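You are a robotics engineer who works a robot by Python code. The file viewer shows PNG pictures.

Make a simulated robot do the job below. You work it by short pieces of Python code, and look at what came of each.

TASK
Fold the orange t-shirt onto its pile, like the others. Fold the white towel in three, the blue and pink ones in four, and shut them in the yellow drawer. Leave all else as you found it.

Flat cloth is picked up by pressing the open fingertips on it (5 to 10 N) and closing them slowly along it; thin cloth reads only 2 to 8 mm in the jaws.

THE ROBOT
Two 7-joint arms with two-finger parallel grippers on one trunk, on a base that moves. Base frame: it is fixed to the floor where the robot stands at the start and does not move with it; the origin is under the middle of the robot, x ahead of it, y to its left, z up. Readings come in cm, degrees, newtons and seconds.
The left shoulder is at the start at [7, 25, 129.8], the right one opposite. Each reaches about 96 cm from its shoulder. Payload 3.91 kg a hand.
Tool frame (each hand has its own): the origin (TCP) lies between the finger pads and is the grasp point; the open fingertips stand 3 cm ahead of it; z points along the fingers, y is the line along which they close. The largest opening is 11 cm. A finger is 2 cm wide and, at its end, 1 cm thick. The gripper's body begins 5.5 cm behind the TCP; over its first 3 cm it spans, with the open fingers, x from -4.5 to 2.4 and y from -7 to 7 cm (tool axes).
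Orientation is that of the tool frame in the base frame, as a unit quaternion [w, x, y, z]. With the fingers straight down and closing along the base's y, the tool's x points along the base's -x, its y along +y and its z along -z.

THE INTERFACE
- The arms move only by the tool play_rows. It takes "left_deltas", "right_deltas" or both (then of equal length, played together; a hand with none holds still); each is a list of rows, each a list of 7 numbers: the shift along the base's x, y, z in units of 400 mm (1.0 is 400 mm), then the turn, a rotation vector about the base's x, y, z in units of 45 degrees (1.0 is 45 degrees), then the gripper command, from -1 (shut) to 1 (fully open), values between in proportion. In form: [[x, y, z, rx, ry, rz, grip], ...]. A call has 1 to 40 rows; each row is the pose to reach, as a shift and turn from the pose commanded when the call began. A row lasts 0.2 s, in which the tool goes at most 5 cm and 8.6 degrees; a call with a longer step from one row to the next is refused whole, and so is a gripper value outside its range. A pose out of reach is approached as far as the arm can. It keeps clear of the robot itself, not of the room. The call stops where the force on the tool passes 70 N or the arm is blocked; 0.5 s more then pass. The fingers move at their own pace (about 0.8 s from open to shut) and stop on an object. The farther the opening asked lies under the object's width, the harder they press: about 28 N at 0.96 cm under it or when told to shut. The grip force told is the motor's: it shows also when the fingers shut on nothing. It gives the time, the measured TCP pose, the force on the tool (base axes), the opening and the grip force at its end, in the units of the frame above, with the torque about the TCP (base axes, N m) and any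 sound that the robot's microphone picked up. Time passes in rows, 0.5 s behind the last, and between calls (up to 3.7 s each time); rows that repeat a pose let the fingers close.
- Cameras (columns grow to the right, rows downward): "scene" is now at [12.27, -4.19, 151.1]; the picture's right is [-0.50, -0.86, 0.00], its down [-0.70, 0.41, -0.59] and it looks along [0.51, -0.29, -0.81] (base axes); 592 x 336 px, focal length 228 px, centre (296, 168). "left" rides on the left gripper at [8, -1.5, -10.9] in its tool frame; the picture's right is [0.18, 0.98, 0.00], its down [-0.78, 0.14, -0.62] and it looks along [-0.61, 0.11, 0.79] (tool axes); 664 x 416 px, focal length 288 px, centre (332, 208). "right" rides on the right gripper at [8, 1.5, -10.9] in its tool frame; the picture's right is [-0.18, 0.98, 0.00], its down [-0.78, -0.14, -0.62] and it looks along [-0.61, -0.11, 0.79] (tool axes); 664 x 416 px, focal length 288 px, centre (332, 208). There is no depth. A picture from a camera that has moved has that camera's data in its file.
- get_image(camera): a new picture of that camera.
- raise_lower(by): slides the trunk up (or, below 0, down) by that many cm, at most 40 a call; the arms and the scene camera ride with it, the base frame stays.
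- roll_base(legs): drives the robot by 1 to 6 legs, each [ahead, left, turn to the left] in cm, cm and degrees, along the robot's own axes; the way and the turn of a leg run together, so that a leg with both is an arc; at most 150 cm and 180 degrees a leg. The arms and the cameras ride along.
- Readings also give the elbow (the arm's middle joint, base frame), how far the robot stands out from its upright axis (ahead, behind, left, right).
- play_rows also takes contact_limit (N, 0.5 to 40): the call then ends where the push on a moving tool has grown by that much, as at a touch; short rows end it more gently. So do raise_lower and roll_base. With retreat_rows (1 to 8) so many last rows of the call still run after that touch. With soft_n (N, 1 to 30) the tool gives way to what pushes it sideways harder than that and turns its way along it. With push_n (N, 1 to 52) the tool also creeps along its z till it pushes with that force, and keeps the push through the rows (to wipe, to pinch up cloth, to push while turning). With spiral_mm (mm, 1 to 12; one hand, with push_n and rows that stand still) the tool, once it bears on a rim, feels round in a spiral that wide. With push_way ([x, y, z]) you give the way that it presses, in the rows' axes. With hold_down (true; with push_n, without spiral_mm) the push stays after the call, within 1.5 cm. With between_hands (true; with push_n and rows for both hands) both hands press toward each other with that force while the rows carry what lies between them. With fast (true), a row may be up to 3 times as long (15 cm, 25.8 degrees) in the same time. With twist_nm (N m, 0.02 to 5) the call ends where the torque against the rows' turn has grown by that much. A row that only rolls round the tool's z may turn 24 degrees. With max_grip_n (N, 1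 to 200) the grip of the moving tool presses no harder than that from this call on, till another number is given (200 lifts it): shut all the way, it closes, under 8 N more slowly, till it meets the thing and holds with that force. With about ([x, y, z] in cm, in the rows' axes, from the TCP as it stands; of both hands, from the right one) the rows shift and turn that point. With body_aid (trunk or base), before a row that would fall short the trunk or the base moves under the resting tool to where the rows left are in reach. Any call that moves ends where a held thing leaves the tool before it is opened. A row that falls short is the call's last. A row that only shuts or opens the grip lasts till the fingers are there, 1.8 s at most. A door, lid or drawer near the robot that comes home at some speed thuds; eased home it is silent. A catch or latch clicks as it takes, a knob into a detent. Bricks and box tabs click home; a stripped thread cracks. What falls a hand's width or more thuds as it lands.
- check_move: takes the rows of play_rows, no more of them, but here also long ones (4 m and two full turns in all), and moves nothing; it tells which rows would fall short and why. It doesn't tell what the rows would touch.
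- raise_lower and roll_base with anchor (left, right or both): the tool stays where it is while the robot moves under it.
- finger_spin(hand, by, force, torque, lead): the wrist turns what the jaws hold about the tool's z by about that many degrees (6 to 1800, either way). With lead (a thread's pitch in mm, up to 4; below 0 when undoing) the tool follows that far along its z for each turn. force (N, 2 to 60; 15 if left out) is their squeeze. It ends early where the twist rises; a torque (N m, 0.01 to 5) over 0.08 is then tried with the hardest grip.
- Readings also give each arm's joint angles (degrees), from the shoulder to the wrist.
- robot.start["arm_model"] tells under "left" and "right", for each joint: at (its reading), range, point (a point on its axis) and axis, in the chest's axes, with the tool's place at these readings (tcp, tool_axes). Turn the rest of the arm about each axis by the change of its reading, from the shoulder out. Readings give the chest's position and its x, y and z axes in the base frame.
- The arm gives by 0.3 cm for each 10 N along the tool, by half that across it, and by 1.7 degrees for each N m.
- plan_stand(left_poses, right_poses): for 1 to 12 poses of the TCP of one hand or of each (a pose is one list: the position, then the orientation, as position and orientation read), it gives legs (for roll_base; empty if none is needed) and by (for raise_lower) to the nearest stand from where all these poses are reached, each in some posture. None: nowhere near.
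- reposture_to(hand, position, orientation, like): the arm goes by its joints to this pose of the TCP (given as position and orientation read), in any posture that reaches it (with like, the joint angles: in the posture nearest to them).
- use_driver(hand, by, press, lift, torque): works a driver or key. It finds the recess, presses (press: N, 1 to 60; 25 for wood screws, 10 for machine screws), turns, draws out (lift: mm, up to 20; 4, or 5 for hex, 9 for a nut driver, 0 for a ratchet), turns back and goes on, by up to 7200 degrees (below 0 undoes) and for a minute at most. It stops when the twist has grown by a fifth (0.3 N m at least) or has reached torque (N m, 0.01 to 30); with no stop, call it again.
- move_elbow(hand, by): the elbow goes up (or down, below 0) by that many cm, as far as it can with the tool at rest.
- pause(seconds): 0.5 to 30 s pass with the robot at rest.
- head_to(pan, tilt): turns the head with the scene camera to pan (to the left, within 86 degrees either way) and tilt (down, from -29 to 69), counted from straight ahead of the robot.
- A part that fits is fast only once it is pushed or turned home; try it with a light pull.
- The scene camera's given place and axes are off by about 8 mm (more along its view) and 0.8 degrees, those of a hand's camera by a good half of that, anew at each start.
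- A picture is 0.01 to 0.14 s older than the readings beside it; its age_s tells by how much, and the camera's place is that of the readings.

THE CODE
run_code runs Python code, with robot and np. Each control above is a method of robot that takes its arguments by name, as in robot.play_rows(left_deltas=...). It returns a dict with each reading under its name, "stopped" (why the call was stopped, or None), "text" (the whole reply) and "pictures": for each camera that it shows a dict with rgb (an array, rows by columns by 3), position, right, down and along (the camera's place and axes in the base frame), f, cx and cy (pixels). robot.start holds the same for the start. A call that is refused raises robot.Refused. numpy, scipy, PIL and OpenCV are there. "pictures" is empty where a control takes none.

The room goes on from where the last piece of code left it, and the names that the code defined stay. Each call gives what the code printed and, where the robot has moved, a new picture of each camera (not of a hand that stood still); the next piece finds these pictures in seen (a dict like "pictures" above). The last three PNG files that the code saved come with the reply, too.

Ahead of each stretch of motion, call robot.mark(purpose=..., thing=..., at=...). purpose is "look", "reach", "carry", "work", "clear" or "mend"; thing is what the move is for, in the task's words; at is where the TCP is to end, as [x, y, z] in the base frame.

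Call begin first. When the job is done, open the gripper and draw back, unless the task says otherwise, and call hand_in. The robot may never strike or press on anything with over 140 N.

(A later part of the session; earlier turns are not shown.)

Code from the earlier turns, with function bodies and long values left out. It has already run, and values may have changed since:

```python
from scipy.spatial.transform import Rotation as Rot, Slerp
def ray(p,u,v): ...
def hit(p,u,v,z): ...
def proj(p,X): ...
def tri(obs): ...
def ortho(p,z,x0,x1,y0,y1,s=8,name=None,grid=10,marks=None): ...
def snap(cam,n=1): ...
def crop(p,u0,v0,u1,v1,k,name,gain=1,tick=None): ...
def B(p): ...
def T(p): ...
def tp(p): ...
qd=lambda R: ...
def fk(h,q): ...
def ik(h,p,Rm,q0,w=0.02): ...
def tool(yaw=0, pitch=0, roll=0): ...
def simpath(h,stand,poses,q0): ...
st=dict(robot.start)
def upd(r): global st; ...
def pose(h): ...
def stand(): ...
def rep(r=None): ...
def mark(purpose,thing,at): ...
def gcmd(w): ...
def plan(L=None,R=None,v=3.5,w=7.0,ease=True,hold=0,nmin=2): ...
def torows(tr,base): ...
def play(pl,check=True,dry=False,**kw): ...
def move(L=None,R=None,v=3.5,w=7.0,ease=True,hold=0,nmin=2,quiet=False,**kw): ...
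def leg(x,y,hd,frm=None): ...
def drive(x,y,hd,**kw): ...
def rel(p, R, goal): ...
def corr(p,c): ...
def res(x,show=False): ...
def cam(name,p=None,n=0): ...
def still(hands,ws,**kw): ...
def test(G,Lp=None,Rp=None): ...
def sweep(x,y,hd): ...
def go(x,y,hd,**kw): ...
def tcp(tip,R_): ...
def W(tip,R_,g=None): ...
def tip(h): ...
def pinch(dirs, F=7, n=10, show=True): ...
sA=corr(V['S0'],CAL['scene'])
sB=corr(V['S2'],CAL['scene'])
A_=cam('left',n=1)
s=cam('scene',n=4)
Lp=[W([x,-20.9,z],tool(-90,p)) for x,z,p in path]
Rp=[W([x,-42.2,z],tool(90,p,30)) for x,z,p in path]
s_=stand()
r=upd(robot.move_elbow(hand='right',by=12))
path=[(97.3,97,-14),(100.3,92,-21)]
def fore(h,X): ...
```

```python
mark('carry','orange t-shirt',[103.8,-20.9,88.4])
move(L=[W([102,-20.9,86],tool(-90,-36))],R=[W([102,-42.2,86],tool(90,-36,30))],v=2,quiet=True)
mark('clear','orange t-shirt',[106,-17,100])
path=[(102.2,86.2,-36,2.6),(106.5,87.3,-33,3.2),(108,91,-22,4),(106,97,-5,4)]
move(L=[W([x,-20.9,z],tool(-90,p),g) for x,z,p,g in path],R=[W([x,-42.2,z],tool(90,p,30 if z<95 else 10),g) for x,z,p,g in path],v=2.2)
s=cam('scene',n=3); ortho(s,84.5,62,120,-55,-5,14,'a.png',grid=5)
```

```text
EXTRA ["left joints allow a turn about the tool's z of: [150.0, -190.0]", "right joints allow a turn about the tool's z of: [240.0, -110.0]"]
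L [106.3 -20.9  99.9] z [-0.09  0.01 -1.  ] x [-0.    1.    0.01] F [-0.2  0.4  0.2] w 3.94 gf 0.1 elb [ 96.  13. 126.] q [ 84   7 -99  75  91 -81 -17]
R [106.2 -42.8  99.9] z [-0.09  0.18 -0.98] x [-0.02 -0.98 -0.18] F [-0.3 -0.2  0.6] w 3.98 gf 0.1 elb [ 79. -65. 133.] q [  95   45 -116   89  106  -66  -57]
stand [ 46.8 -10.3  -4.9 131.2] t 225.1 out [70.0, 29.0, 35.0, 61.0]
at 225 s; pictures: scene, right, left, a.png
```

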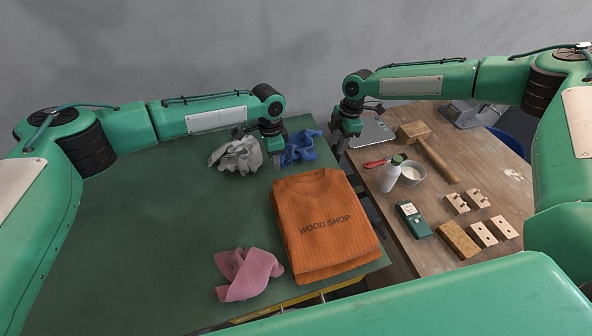

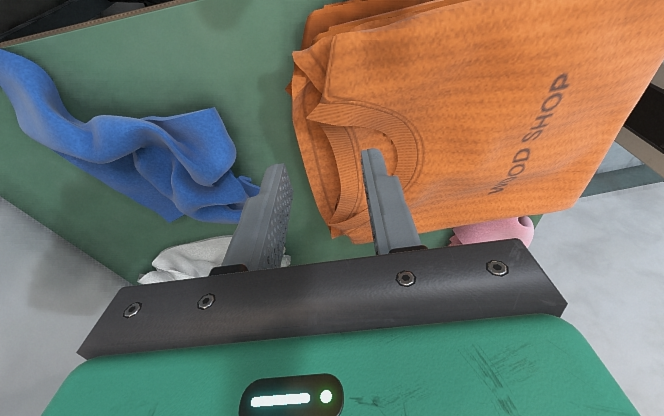

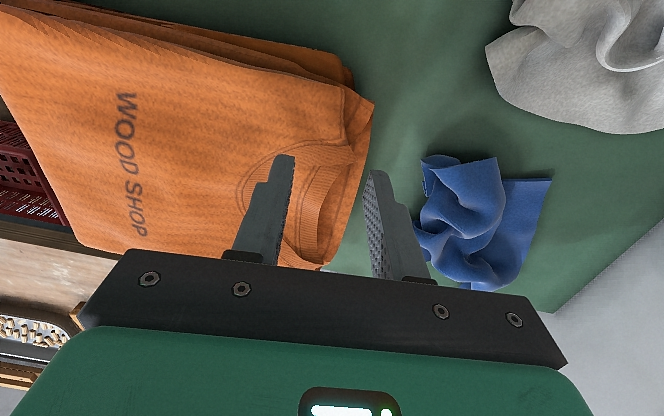

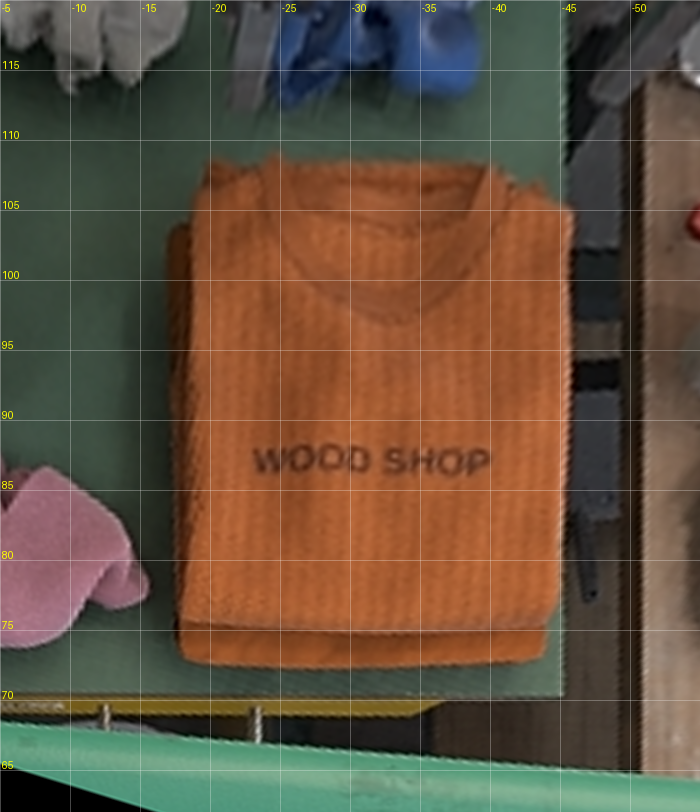

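```python
mark('reach','white towel',[116,-2,103])
move(L=[([117,0,103],tool(-20,10),11)],R=[([121,-24,102],tool(90,15),11)],v=3.5)
s=cam('scene',n=3); l_=cam('left',n=2); r_=cam('right',n=2)
```

```text
EXTRA ["left joints allow a turn about the tool's z of: [210.0, -130.0]", "right joints allow a turn about the tool's z of: [210.0, -130.0]"]
L [117.   0. 103.] z [ 0.18 -0.   -0.98] x [-0.92  0.35 -0.17] F [-1.  -0.3  0.1] w 10.85 gf 0.2 elb [ 92.  30. 129.] q [  88   31 -100   85   80  -73   40]
R [121.  -23.9 101.9] z [ 0.26  0.   -0.97] x [ 0.01 -1.    0.  ] F [ 0.5 -0.4  0. ] w 10.88 gf 0.1 elb [ 90. -47. 134.] q [  95   15 -116   69   91  -58  -39]
stand [ 46.8 -10.3  -4.9 131.1] t 228.8 out [82.0, 29.0, 52.0, 42.0]
at 229 s; pictures: scene, right, left
```

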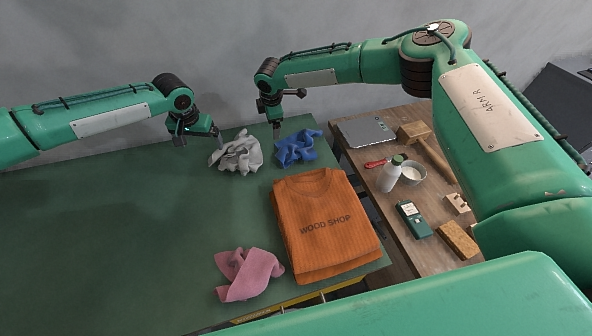

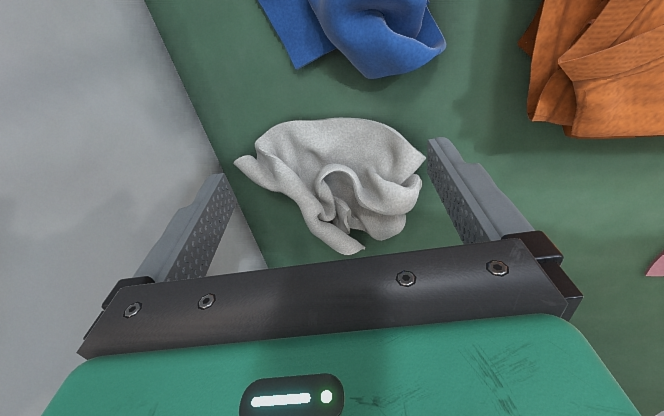

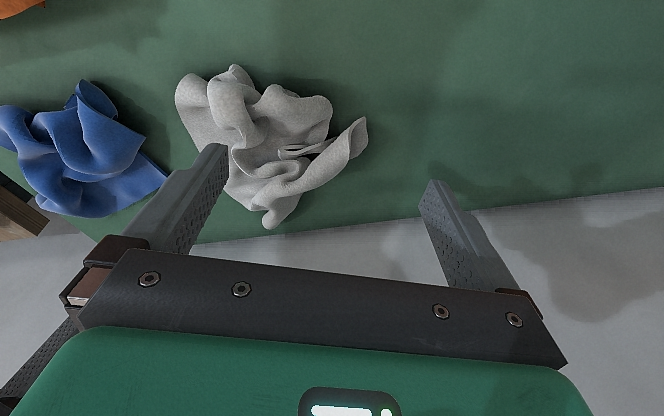

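```python
l_=cam('left',n=4); r_=cam('right',n=4)
crop(l_,165,50,385,240,6,'a.png',1.4,10); crop(r_,220,105,440,265,6,'b.png',1.3,10)
```

```text
at 229 s; pictures: a.png, b.png
```

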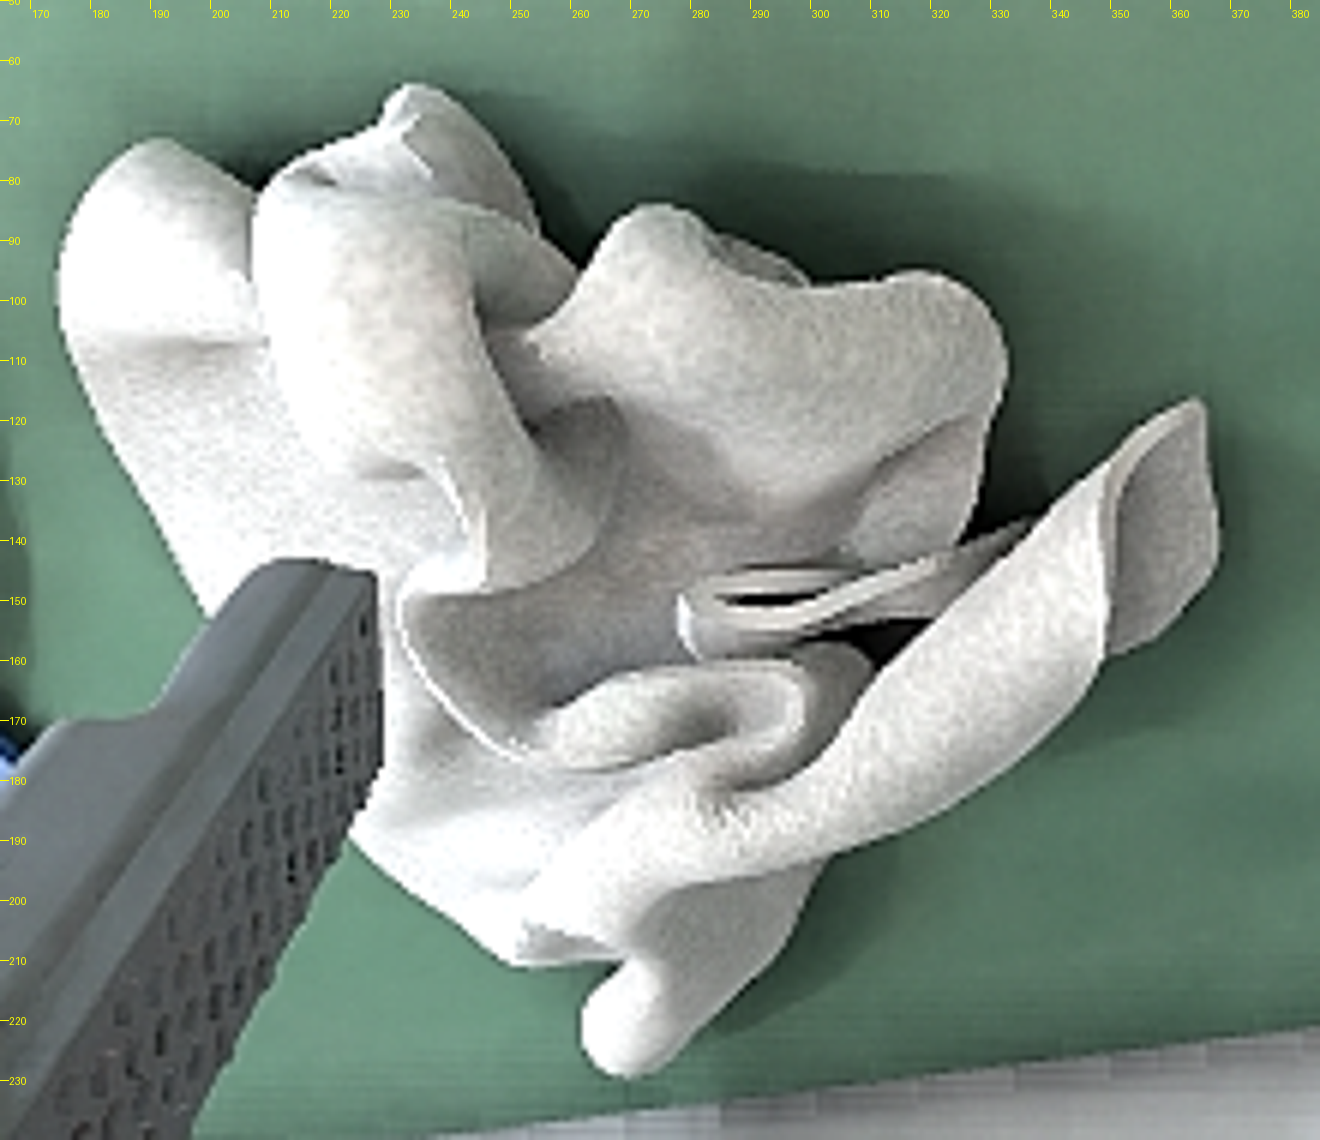

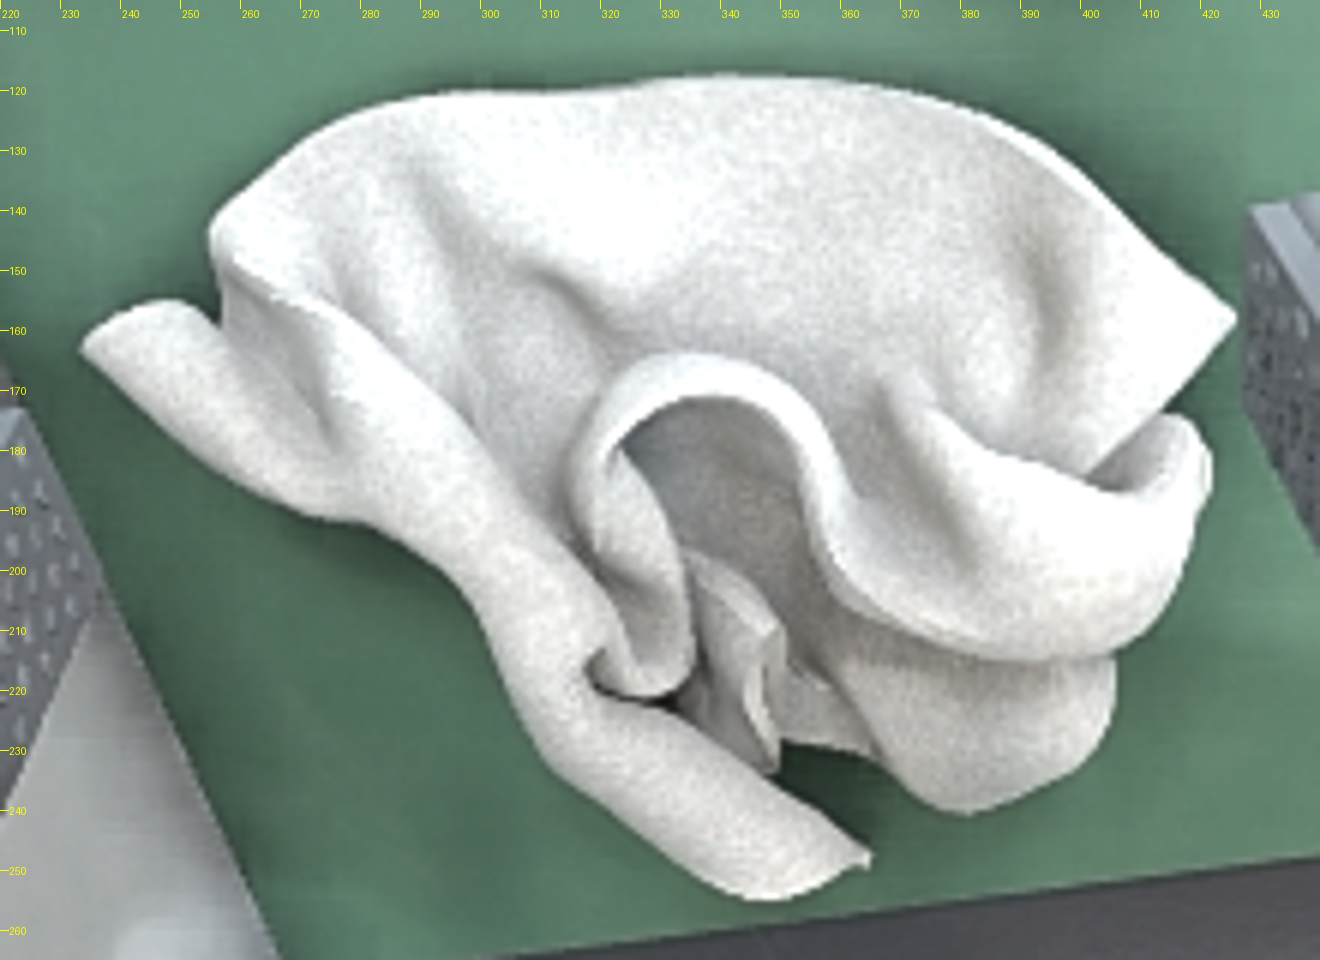

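```python
print('tip',tri([(l_,364.5,117),(r_,365,248)]))
print('tip3',tri([(l_,364.5,117),(r_,365,248),(sA,211.8,87.8),(sB,370.3,131)]))
print('edge low',hit(l_,368,140,80.5),hit(l_,358,156,80.3),hit(l_,349,160,80.3))
print('rt corner?',tri([(r_,426,158),(l_,192,74)]))
def epi(pa,u,v,pb,zs=(80,82,84,86,88)):
    return [(z,hit(pa,u,v,z).round(1),proj(pb,hit(pa,u,v,z)).round(0)) for z in zs]
print(epi(l_,350,128,r_)); print(epi(l_,349,158,r_))
s=cam('scene',n=8); crop(s,195,115,335,190,9,'a.png',1.2,10)
```

```text
tip (array([126.02724359,   2.87777876,  79.96315252]), [array([-0.7, -1.7]), array([-1.2,  0.6])])
tip3 (array([126.14558381,   3.25746159,  79.32911546]), [array([ 2. , -4.1]), array([-1. , -0.6]), array([ 0.4, -0.3]), array([ 0.2, -0.6])])
edge low [129.2940059    3.05378898  80.5       ] [131.74365091   1.51390778  80.3       ] [132.18423175   0.22449636  80.3       ]
rt corner? (array([117.00663277, -14.2557993 ,  81.11283019]), [array([-2.7,  1. ]), array([-2.2, -2.9])])
[(80, array([127.4,   1. ,  80. ]), array([354., 240.])), (82, array([126.2,   1. ,  82. ]), array([359., 250.])), (84, array([124.9,   1.1,  84. ]), array([365., 261.])), (86, array([123.6,   1.1,  86. ]), array([372., 273.])), (88, array([122.3,   1.1,  88. ]), array([379., 285.]))]
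[(80, array([132.1,   0.3,  80. ]), array([326., 235.])), (82, array([130.5,   0.3,  82. ]), array([332., 245.])), (84, array([128.9,   0.4,  84. ]), array([338., 256.])), (86, array([127.4,   0.5,  86. ]), array([346., 267.])), (88, array([125.8,   0.6,  88. ]), array([354., 280.]))]
at 229 s; pictures: a.png
```

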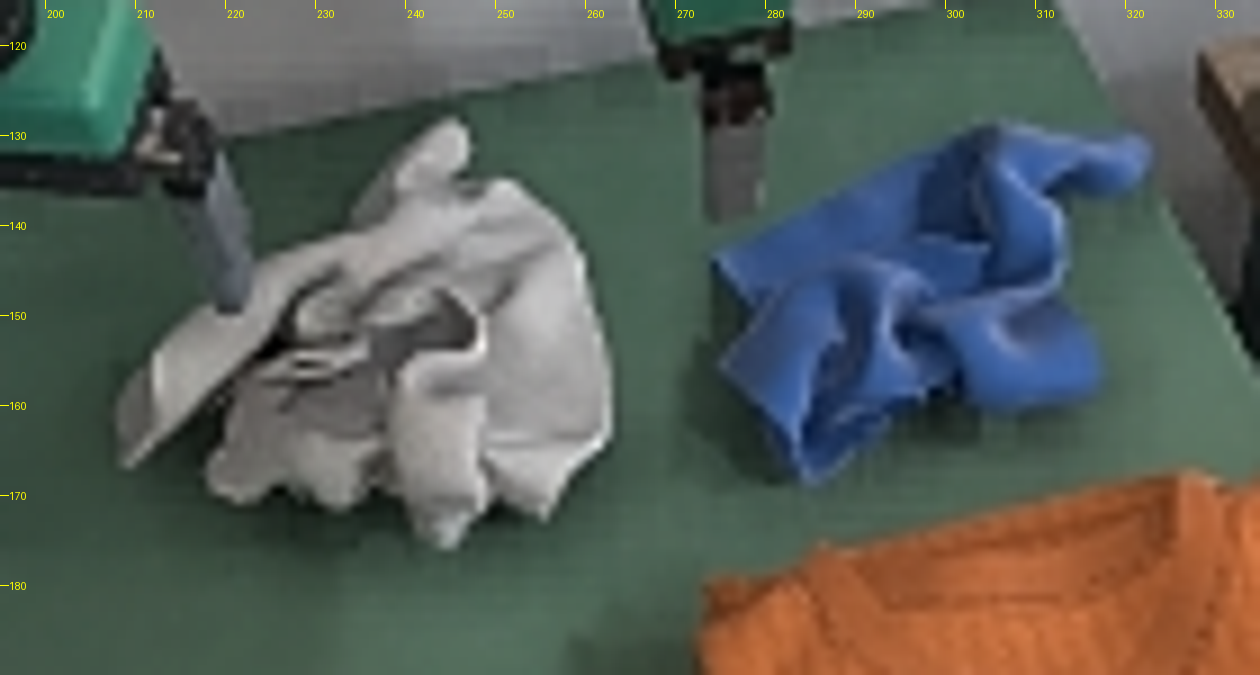

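```python
def hand(az=0,pitch=0,spin=0,roll=0):
    # az: heading of the lean; pitch: lean of the fingers from straight down toward az; spin: turn about the fingers' own axis (yaw-like)
    return Rot.from_euler('z',az,degrees=True)*tool(spin,pitch,roll)
Rw=hand(-54,22)
mark('reach','white towel',tcp([129.6,1,80.6],Rw))
move(L=[W([127,3,93],Rw,7),W([129.2,1.5,86.5],Rw,6.6)],R=[([105,-27,106],tool(90,15),7),([92,-28,110],tool(90,15),6)],v=3.2)
l_=cam('left',n=2); crop(l_,200,0,480,260,4,'a.png',1.2,10)
print([proj(l_,np.array([129.6,1,80.3])+Rw.apply([0,b*3.3,0])).round(0) for b in (-1,0,1)])
```

```text
EXTRA ["left joints allow a turn about the tool's z of: [140.0, -200.0]", "right joints allow a turn about the tool's z of: [180.0, -170.0]"]
L [128.6   2.4  89.3] z [ 0.22 -0.29 -0.93] x [-0.55  0.75 -0.37] F [-1.  -0.3  0.8] w 6.63 gf 0.0 elb [ 93.  24. 119.] q [ 71  22 -92  46  94 -52 -28]
R [ 92.  -28.1 110.1] z [ 0.26 -0.   -0.97] x [-0. -1.  0.] F [ 0.  -0.1  0.4] w 6.05 gf 0.1 elb [ 80. -61. 143.] q [ 114   38 -121  131   78  -65    0]
stand [ 46.8 -10.3  -4.9 131.2] t 232.1 out [85.0, 29.0, 45.0, 56.0]
[array([286., 100.]), array([336., 109.]), array([384., 118.])]
at 232 s; pictures: scene, right, left, a.png
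```

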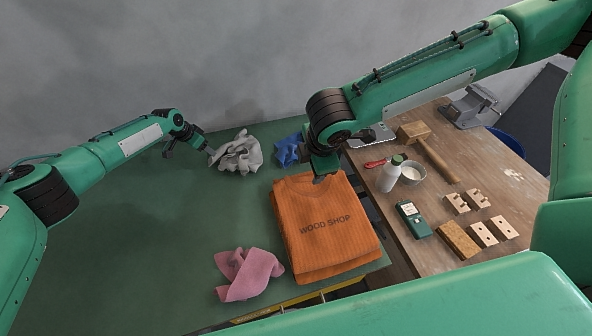

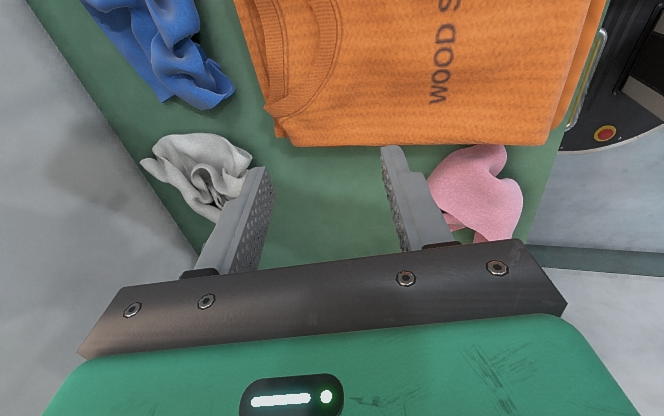

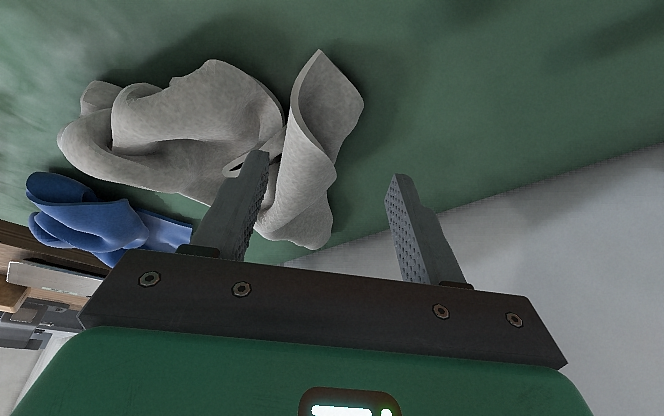

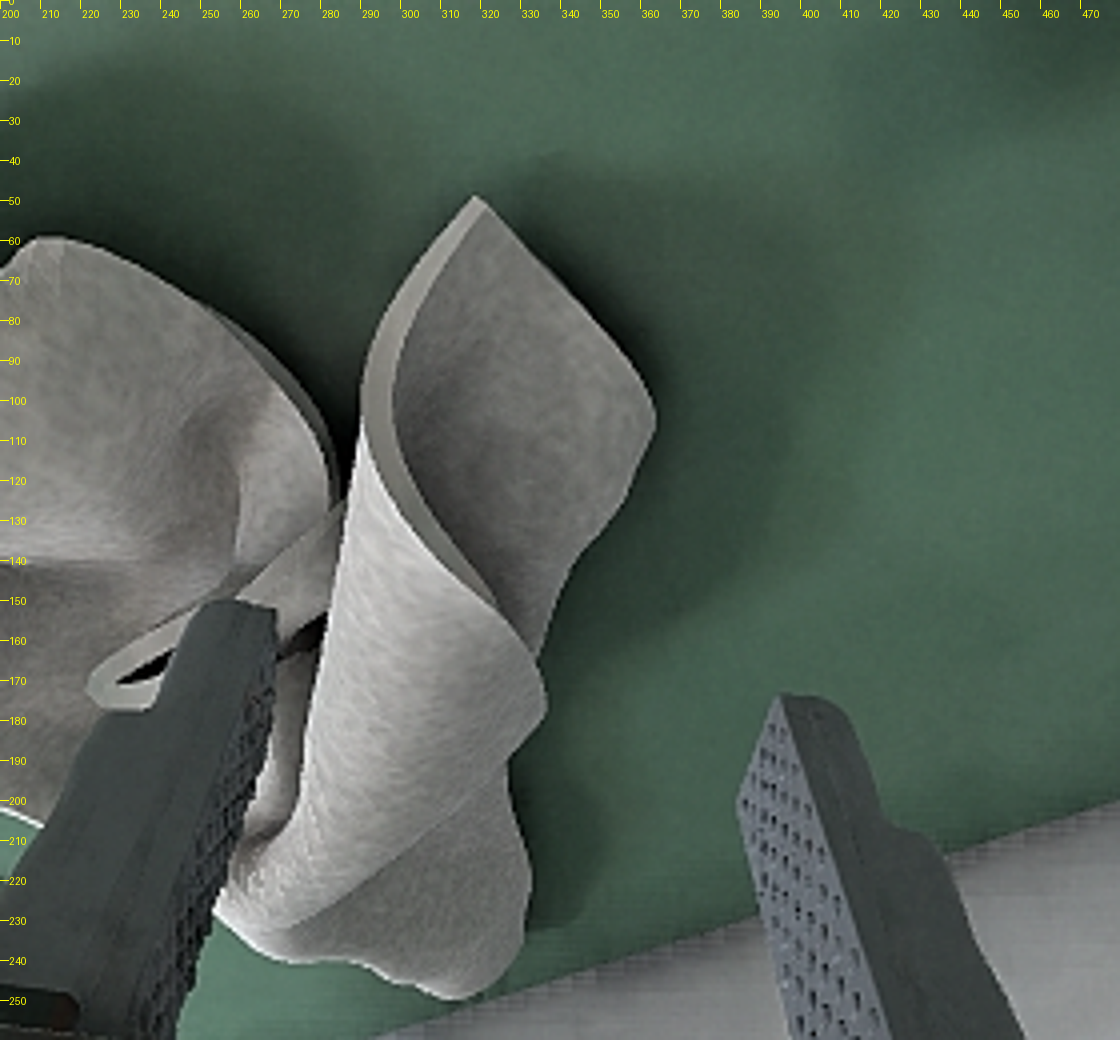

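```python
c=hit(l_,319,50,80.2); g=hit(l_,324,84,80.3); print(c,g,hit(l_,364,103,80.2))
mark('reach','white towel',tcp([g[0],g[1],80.3],Rw))
move(L=[W([g[0]-0.2,g[1]+0.3,83.5],Rw,5),W([g[0],g[1],80.9],Rw,5)],v=2,quiet=True)
r=still(['left'],[None]*5,push_n=4); rep(r); print(tip('left'))
A_=cam('left',n=1); crop(A_,200,40,480,260,3,'a.png',1.2,10)
mark('work','white towel',pose('left')[0])
pinch({'left':None},F=4,n=8)
```

```text
[126.10914386   3.03546669  80.2       ] [127.73402432   1.78035164  80.3       ] [130.48903453   2.67474785  80.2       ]
EXTRA ['left_mean force: [-1.11, -0.16, 0.51]', 'right_mean force: [0.3, -0.33, 0.04]', "left joints allow a turn about the tool's z of: [130.0, -200.0]"]
L [127.2   2.5  83.1] z [ 0.22 -0.3  -0.93] x [-0.55  0.75 -0.38] F [-1.3 -0.2  0.3] w 4.93 gf 0.0 elb [ 92.  23. 116.] q [ 66  20 -90  42  93 -48 -32]
R [ 92.  -28.1 110.1] z [ 0.26 -0.   -0.97] x [-0. -1.  0.] F [ 0.3 -0.4 -0.2] w 6.05 gf 0.1 elb [ 80. -61. 143.] q [ 114   38 -121  131   78  -65    0]
stand [ 46.8 -10.3  -4.9 131.2] t 234.9 out [83.0, 29.0, 44.0, 56.0]
[127.84917815   1.60316899  80.36127688]
EXTRA ['left_mean force: [0.03, 0.85, 3.68]', 'right_mean force: [0.17, -0.47, 0.21]', "left joints allow a turn about the tool's z of: [130.0, -210.0]"]
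L [127.2   2.5  83. ] z [ 0.22 -0.31 -0.93] x [-0.54  0.75 -0.38] F [0.1 0.8 3.7] w 0.51 gf 2.9 elb [ 92.  23. 115.] q [ 66  20 -89  41  93 -48 -33]
R [ 92.  -28.1 110.1] z [ 0.26 -0.   -0.97] x [-0. -1.  0.] F [ 0.2 -0.4  0.4] w 6.05 gf 0.0 elb [ 80. -61. 143.] q [ 114   38 -121  131   78  -65   -1]
stand [ 46.8 -10.3  -4.9 131.2] t 249.5 out [84.0, 29.0, 43.0, 56.0]
at 250 s; pictures: scene, left, a.png
```

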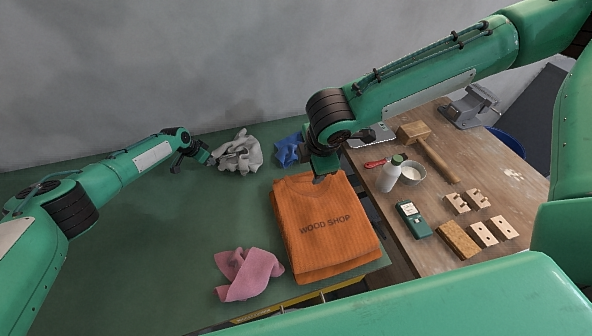

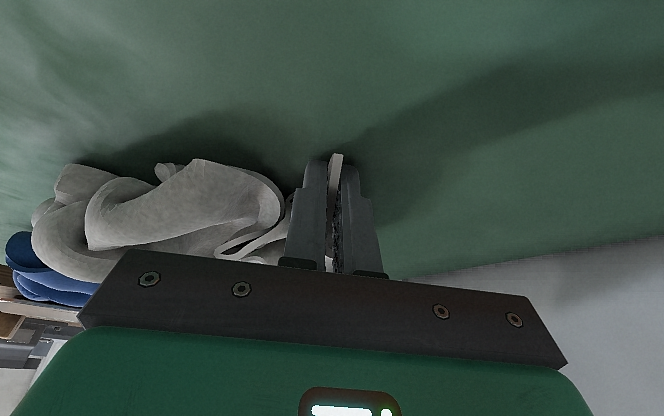

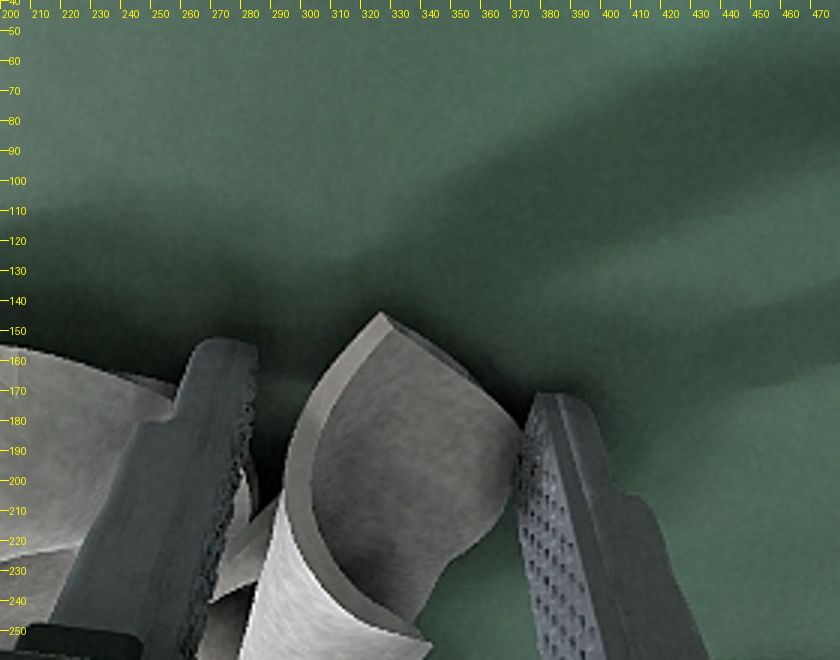

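```python
mark('work','white towel',[102,20,143])
move(L=[W([125,3.5,89],hand(-54,40)),W([115,11,107],hand(-45,62)),W([104,18,124],hand(-35,78))],v=3)
r=upd(robot.raise_lower(by=18)); rep(r)
upd(robot.head_to(pan=22,tilt=48))
```

```text
EXTRA ["left joints allow a turn about the tool's z of: [350.0, -130.0]"]
L [101.6  19.6 124.4] z [ 0.8  -0.56 -0.21] x [-0.17  0.12 -0.98] F [-2.  -0.1 -0.3] w 0.51 gf 3.1 elb [ 58.  54. 133.] q [ 58  96 -64 133  30 -10  59]
R [ 92.  -28.  110.1] z [ 0.26 -0.   -0.97] x [-0. -1.  0.] F [-0.  -0.4  0. ] w 6.05 gf 0.1 elb [ 80. -61. 143.] q [ 114   38 -121  130   78  -65   -1]
stand [ 46.8 -10.3  -4.9 131.2] t 254.4 out [55.0, 29.0, 73.0, 56.0]
L [101.6  19.6 142.4] z [ 0.8  -0.56 -0.21] x [-0.17  0.12 -0.98] F [-2.1 -0.2 -0.1] w 0.51 gf 2.8 elb [ 58.  54. 151.] q [ 62  95 -68 133  32 -10  57]
R [ 92.1 -27.9 128.1] z [ 0.26 -0.   -0.97] x [-0. -1.  0.] F [ 0.2 -0.6  0. ] w 6.05 gf 0.0 elb [ 80. -61. 162.] q [ 114   38 -121  130   78  -65   -1]
stand [ 46.8 -10.3  -4.9 149.2] t 257.2 out [55.0, 29.0, 73.0, 56.0]
at 259 s; pictures: scene, right, left
```

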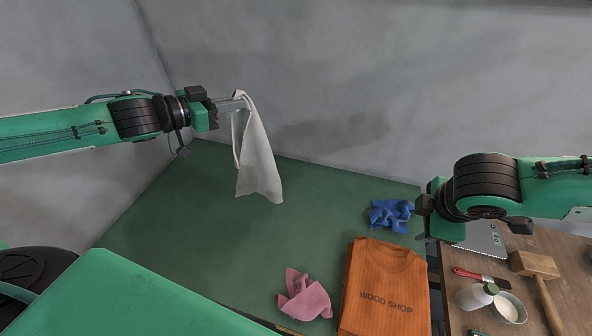

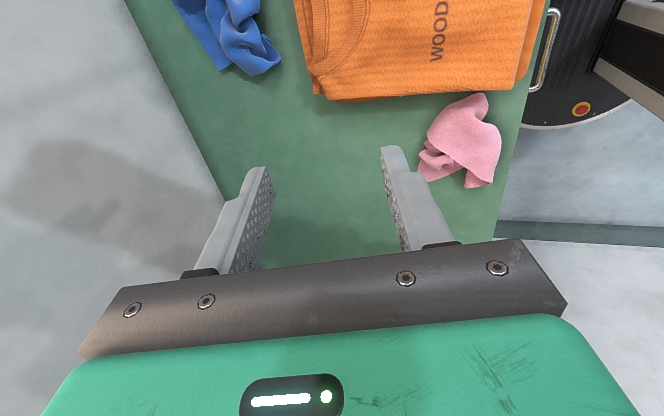

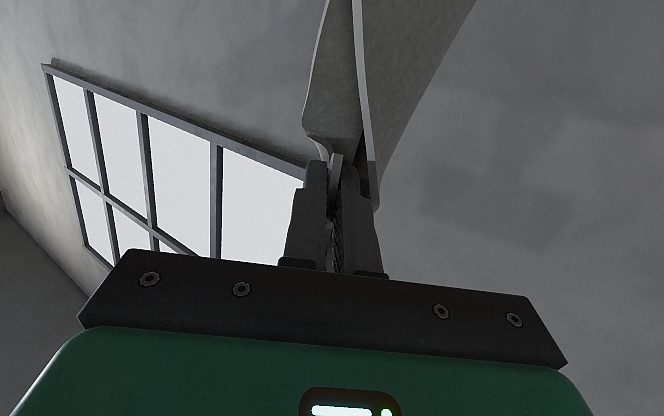

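```python
s=cam('scene',n=8); l_=cam('left',n=4)
crop(s,190,75,310,215,8,'a.png',1.4,10); crop(l_,260,0,490,290,3.6,'b.png',2.2,10)
print(proj(s,tip('left')), [proj(s,tip('left')-[0,0,d]).round(0) for d in (10,20,30,40,50,60)])
```

```text
[242.56164677  98.7153487 ] [array([249., 132.]), array([254., 158.]), array([258., 179.]), array([262., 196.]), array([265., 211.]), array([267., 223.])]
at 260 s; pictures: a.png, b.png
```

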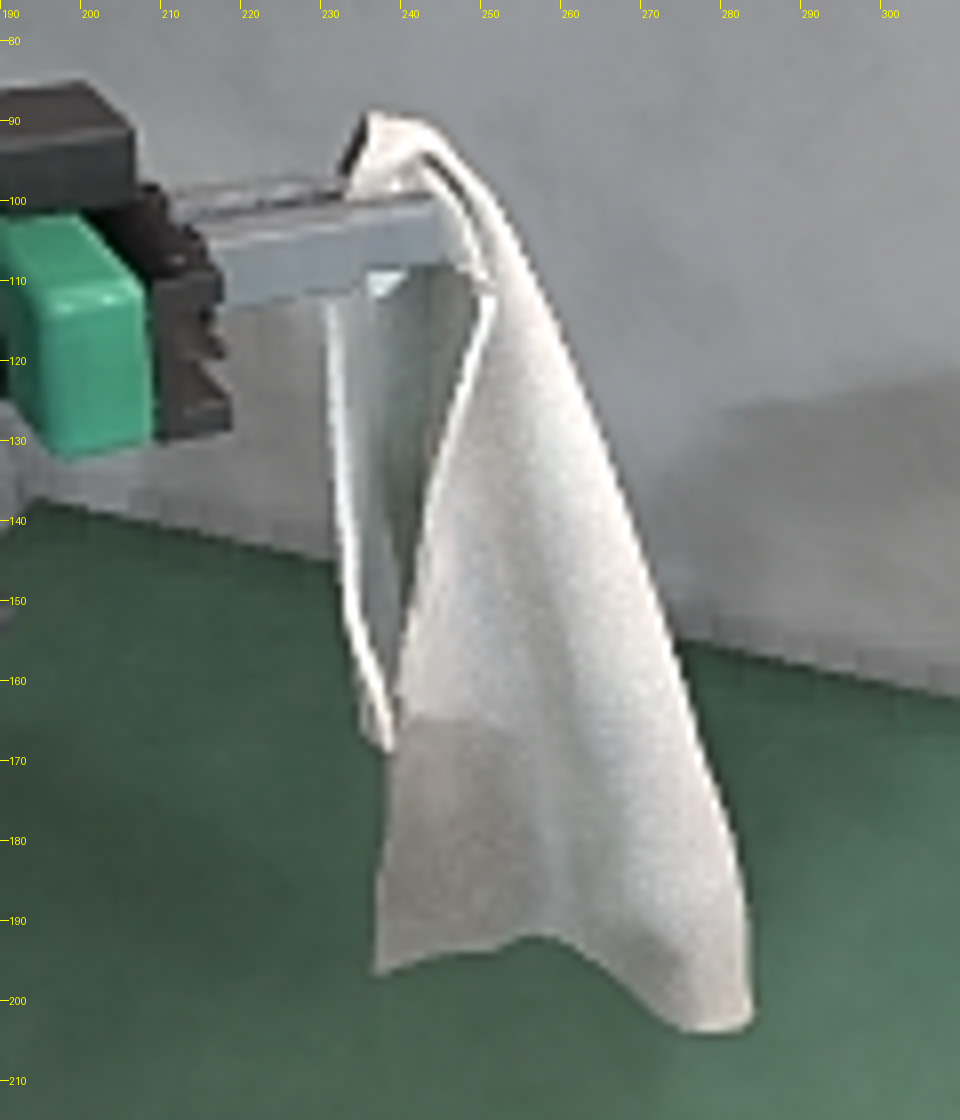

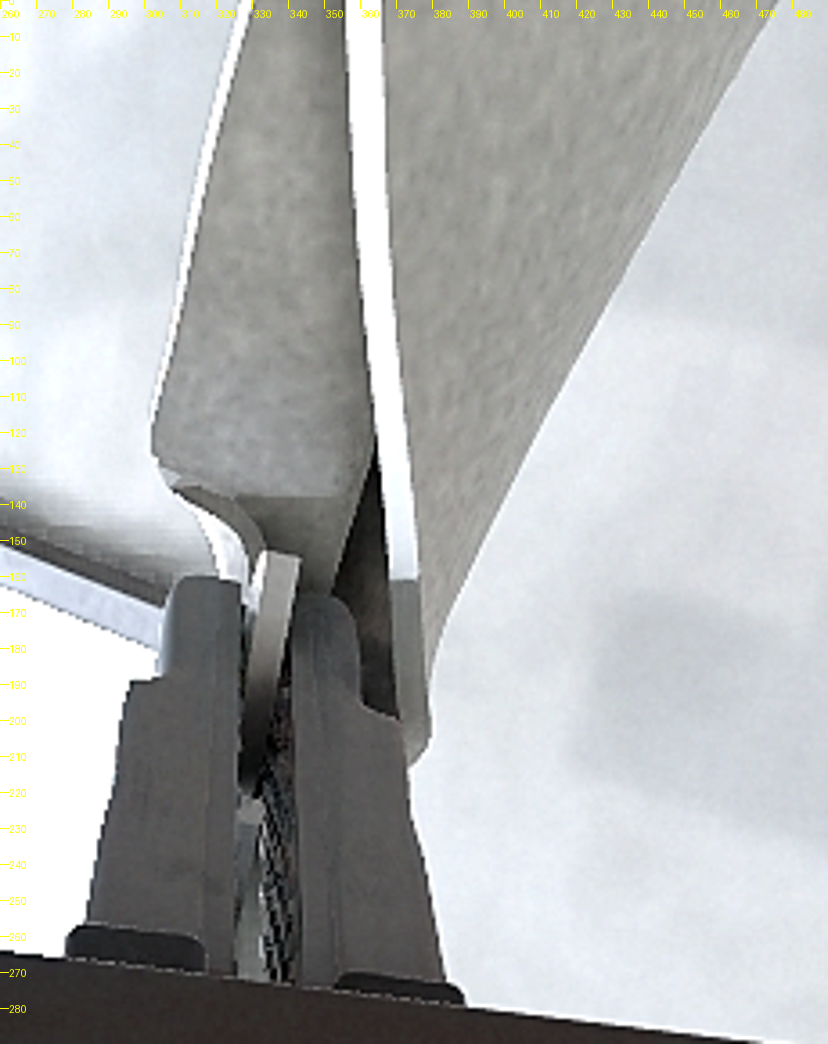

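```python
mark('reach','white towel',[82,-2,108])
pR=[([88,-22,120],hand(20,50,130),6),([83,-6,108],hand(48,98,180),7)]
move(R=pR,v=3.5,w=7.8)
s=cam('scene',n=4); r_=cam('right',n=2)
```

```text
EXTRA ["right joints allow a turn about the tool's z of: [230.0, -120.0]"]
L [101.5  19.6 142.5] z [ 0.8  -0.56 -0.21] x [-0.17  0.12 -0.98] F [-2.3 -0.  -0.3] w 0.51 gf 2.7 elb [ 58.  54. 151.] q [ 62  95 -68 133  32 -10  56]
R [ 83.  -6. 108.] z [0.66 0.74 0.14] x [-0.09 -0.1   0.99] F [-0.1 -0.9  0.4] w 6.94 gf 0.1 elb [ 79. -51. 124.] q [  50   21 -126  105  -80  -68  -56]
stand [ 46.8 -10.3  -4.9 149.2] t 264.2 out [55.0, 29.0, 73.0, 46.0]
at 265 s; pictures: scene, right
```

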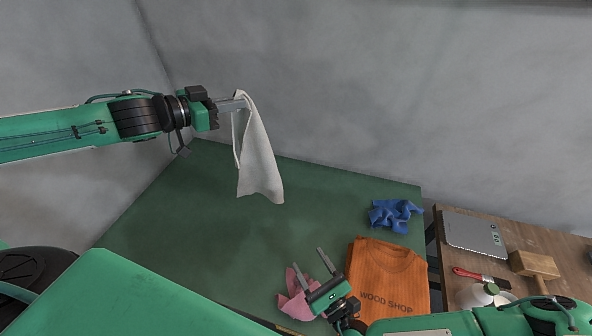

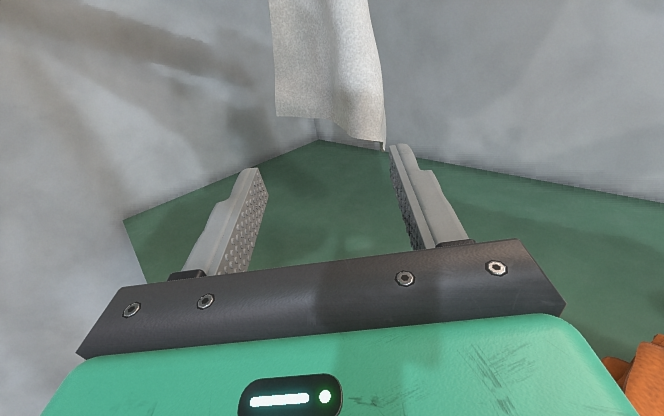

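```python
crop(r_,250,0,410,165,6,'a.png',1.2,10); crop(s,215,85,300,215,8,'b.png',1.3,10)
print('C2',tri([(r_,275.5,116.5),(s,237.3,197)]))
print('right end',tri([(r_,379,141),(s,280,203.5)]))
print(epi(r_,385.5,151,s,(95,98,101,104)))
print(epi(s,239,169,r_,(112,115,118,121,124)))
```

```text
C2 (array([ 98.16120397,  24.18495116, 106.35698697]), [array([ 1.3, -0.8]), array([-0.5,  0.5])])
right end (array([103.39597379,  10.0380221 , 101.93945274]), [array([-5.1,  2.3]), array([ 1.6, -1.1])])
[(95, array([115.8,  19.3,  95. ]), array([271., 183.])), (98, array([109.7,  13.9,  98. ]), array([278., 193.])), (101, array([103.7,   8.4, 101. ]), array([286., 204.])), (104, array([ 97.6,   3. , 104. ]), array([296., 218.]))]
[(112, array([106. ,  26.1, 112. ]), array([302.,  65.])), (115, array([103.7,  24.3, 115. ]), array([292.,  45.])), (118, array([101.4,  22.6, 118. ]), array([279.,  20.])), (121, array([ 99.1,  20.8, 121. ]), array([264., -10.])), (124, array([ 96.8,  19.1, 124. ]), array([244., -48.]))]
at 265 s; pictures: a.png, b.png
```

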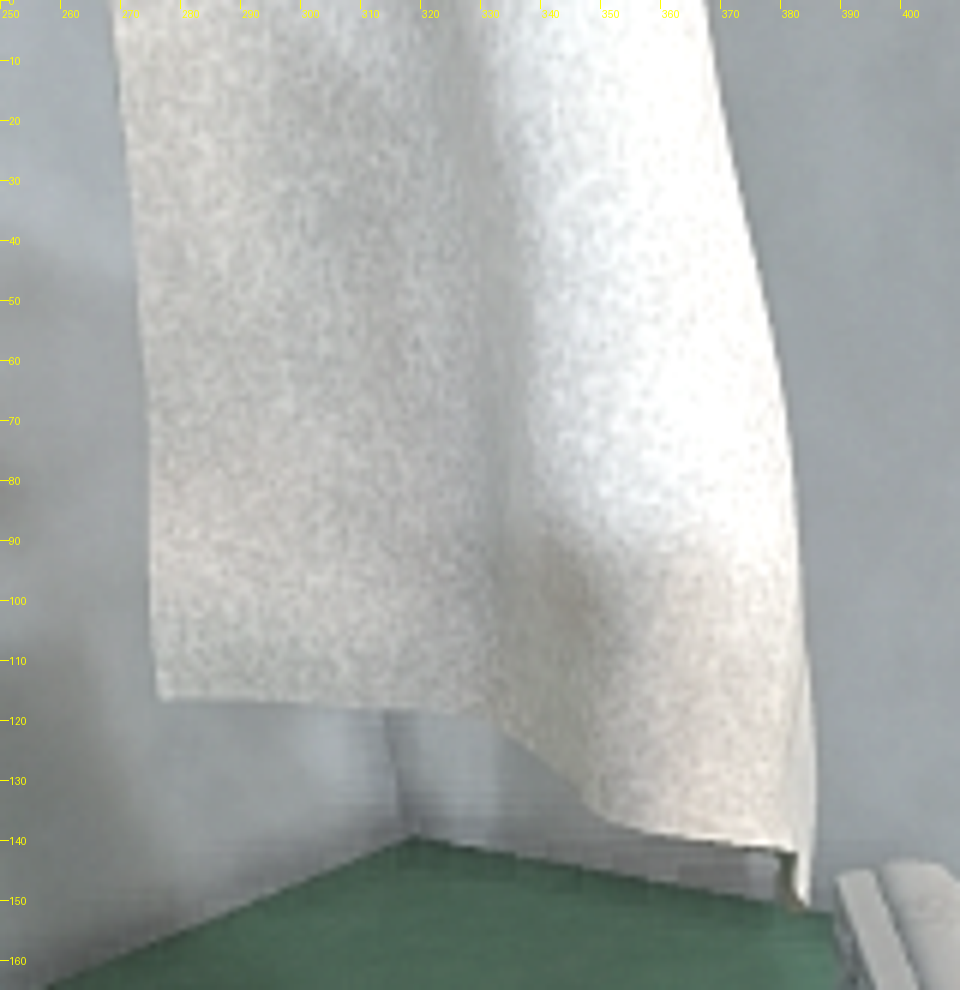

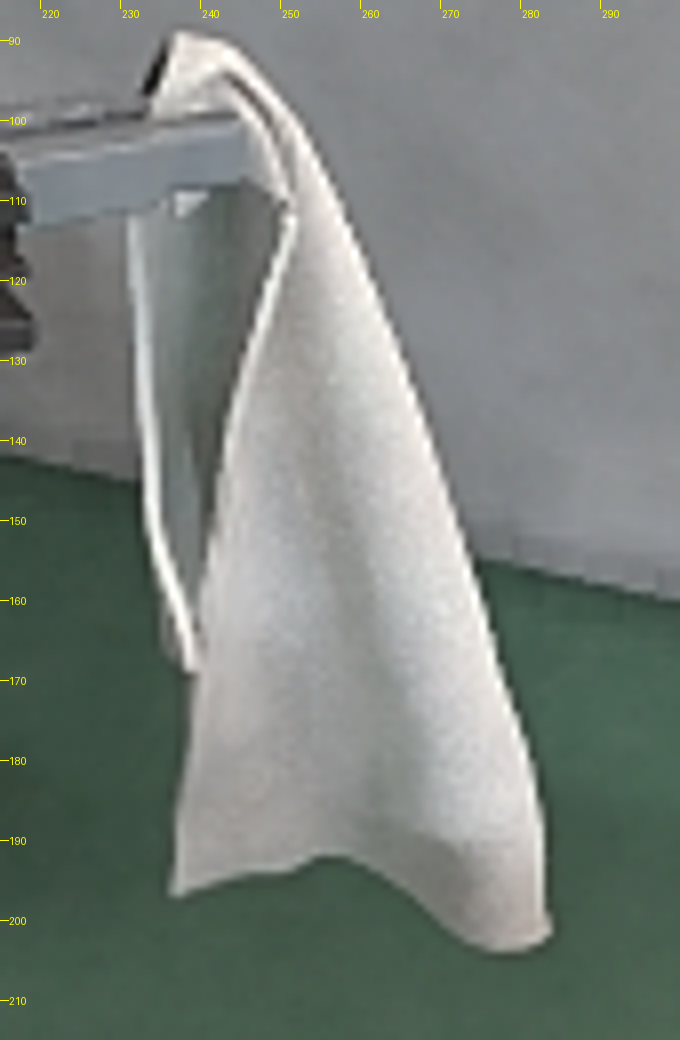

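```python
print(tri([(r_,330,119),(s,256,192)]))
G=(45,12,5)
a=rel([108,30,148],hand(40,75),G)
mark('work','white towel',[106,28,149])
move(L=[W(*a)],v=3,w=6)
go(*G)
upd(robot.head_to(pan=12,tilt=50))
s=cam('scene',n=4); r_=cam('right',n=2)
```

```text
(array([103.89414859,  19.55288494, 104.25592938]), [array([-2.3,  1.2]), array([ 0.8, -0.7])])
EXTRA ["left joints allow a turn about the tool's z of: [310.0, -50.0]"]
L [109.4  -4.9 148.8] z [ 0.84  0.48 -0.26] x [-0.22 -0.13 -0.97] F [-2.1 -0.5 -1.4] w 0.31 gf 27.8 elb [ 93.  22. 163.] q [ 112   18 -106  111   42 -116  116]
R [ 83.   -6.1 108. ] z [0.66 0.73 0.14] x [-0.09 -0.11  0.99] F [-0.3 -1.   0.3] w 6.94 gf 0.1 elb [ 79. -51. 124.] q [  50   21 -126  105  -80  -68  -56]
stand [ 46.8 -10.3  -4.9 149.2] t 268.7 out [65.0, 29.0, 43.0, 46.0]
sweep [base,Lelb,Lhand,Relb,Rhand] ymax [ 12.  52.  28. -23.  22.] ymin [-10.  22.  -5. -51.  -6.] xmax [ 47.  93. 109.  83.  83.]
L [105.7  28.3 148.7] z [ 0.74  0.62 -0.26] x [-0.19 -0.17 -0.97] F [-1.9 -0.7 -1.3] w 0.31 gf 27.7 elb [ 85.  51. 163.] q [ 112   19 -106  111   42 -116  116]
R [ 79.9  22.5 108. ] z [0.53 0.84 0.14] x [-0.07 -0.12  0.99] F [ 0.1 -0.9 -0.1] w 6.94 gf 0.0 elb [ 83. -23. 124.] q [  50   21 -126  105  -80  -68  -56]
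stand [ 45.   11.8   5.2 149.2] t 270.9 out [65.0, 29.0, 43.0, 46.0]
at 273 s; pictures: scene, right, left
```

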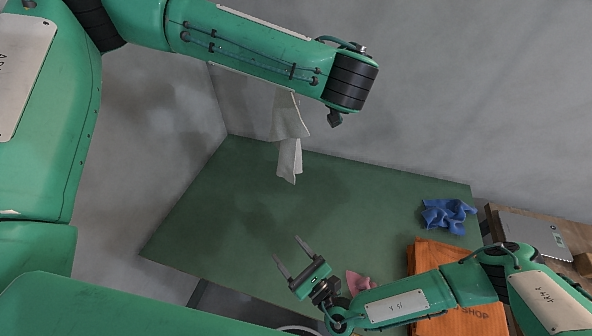

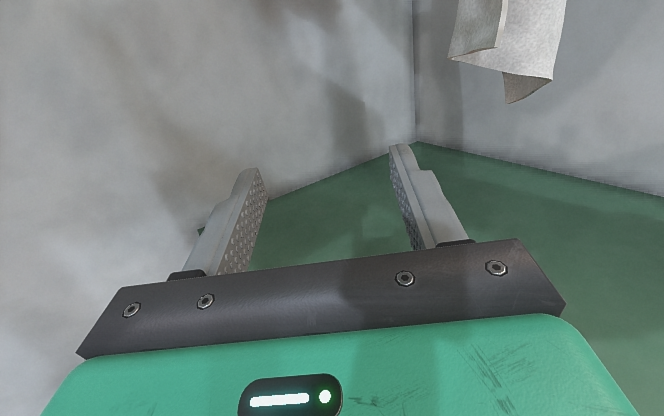

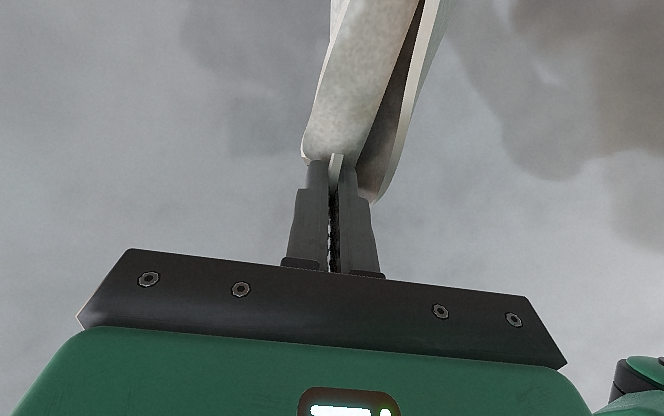

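```python
s=cam('scene',n=8); r_=cam('right',n=4)
crop(r_,430,0,590,120,7,'a.png',1.2,10); crop(s,260,80,330,195,9,'b.png',1.5,10)
print(epi(r_,497,46,s,(109,111,113,115)))
```

```text
[(109, array([123.8,  42.9, 109. ]), array([275., 134.])), (111, array([105.5,  31. , 111. ]), array([289., 170.])), (113, array([ 87.2,  19.1, 113. ]), array([310., 225.])), (115, array([ 69. ,   7.3, 115. ]), array([344., 314.]))]
at 277 s; pictures: a.png, b.png
```

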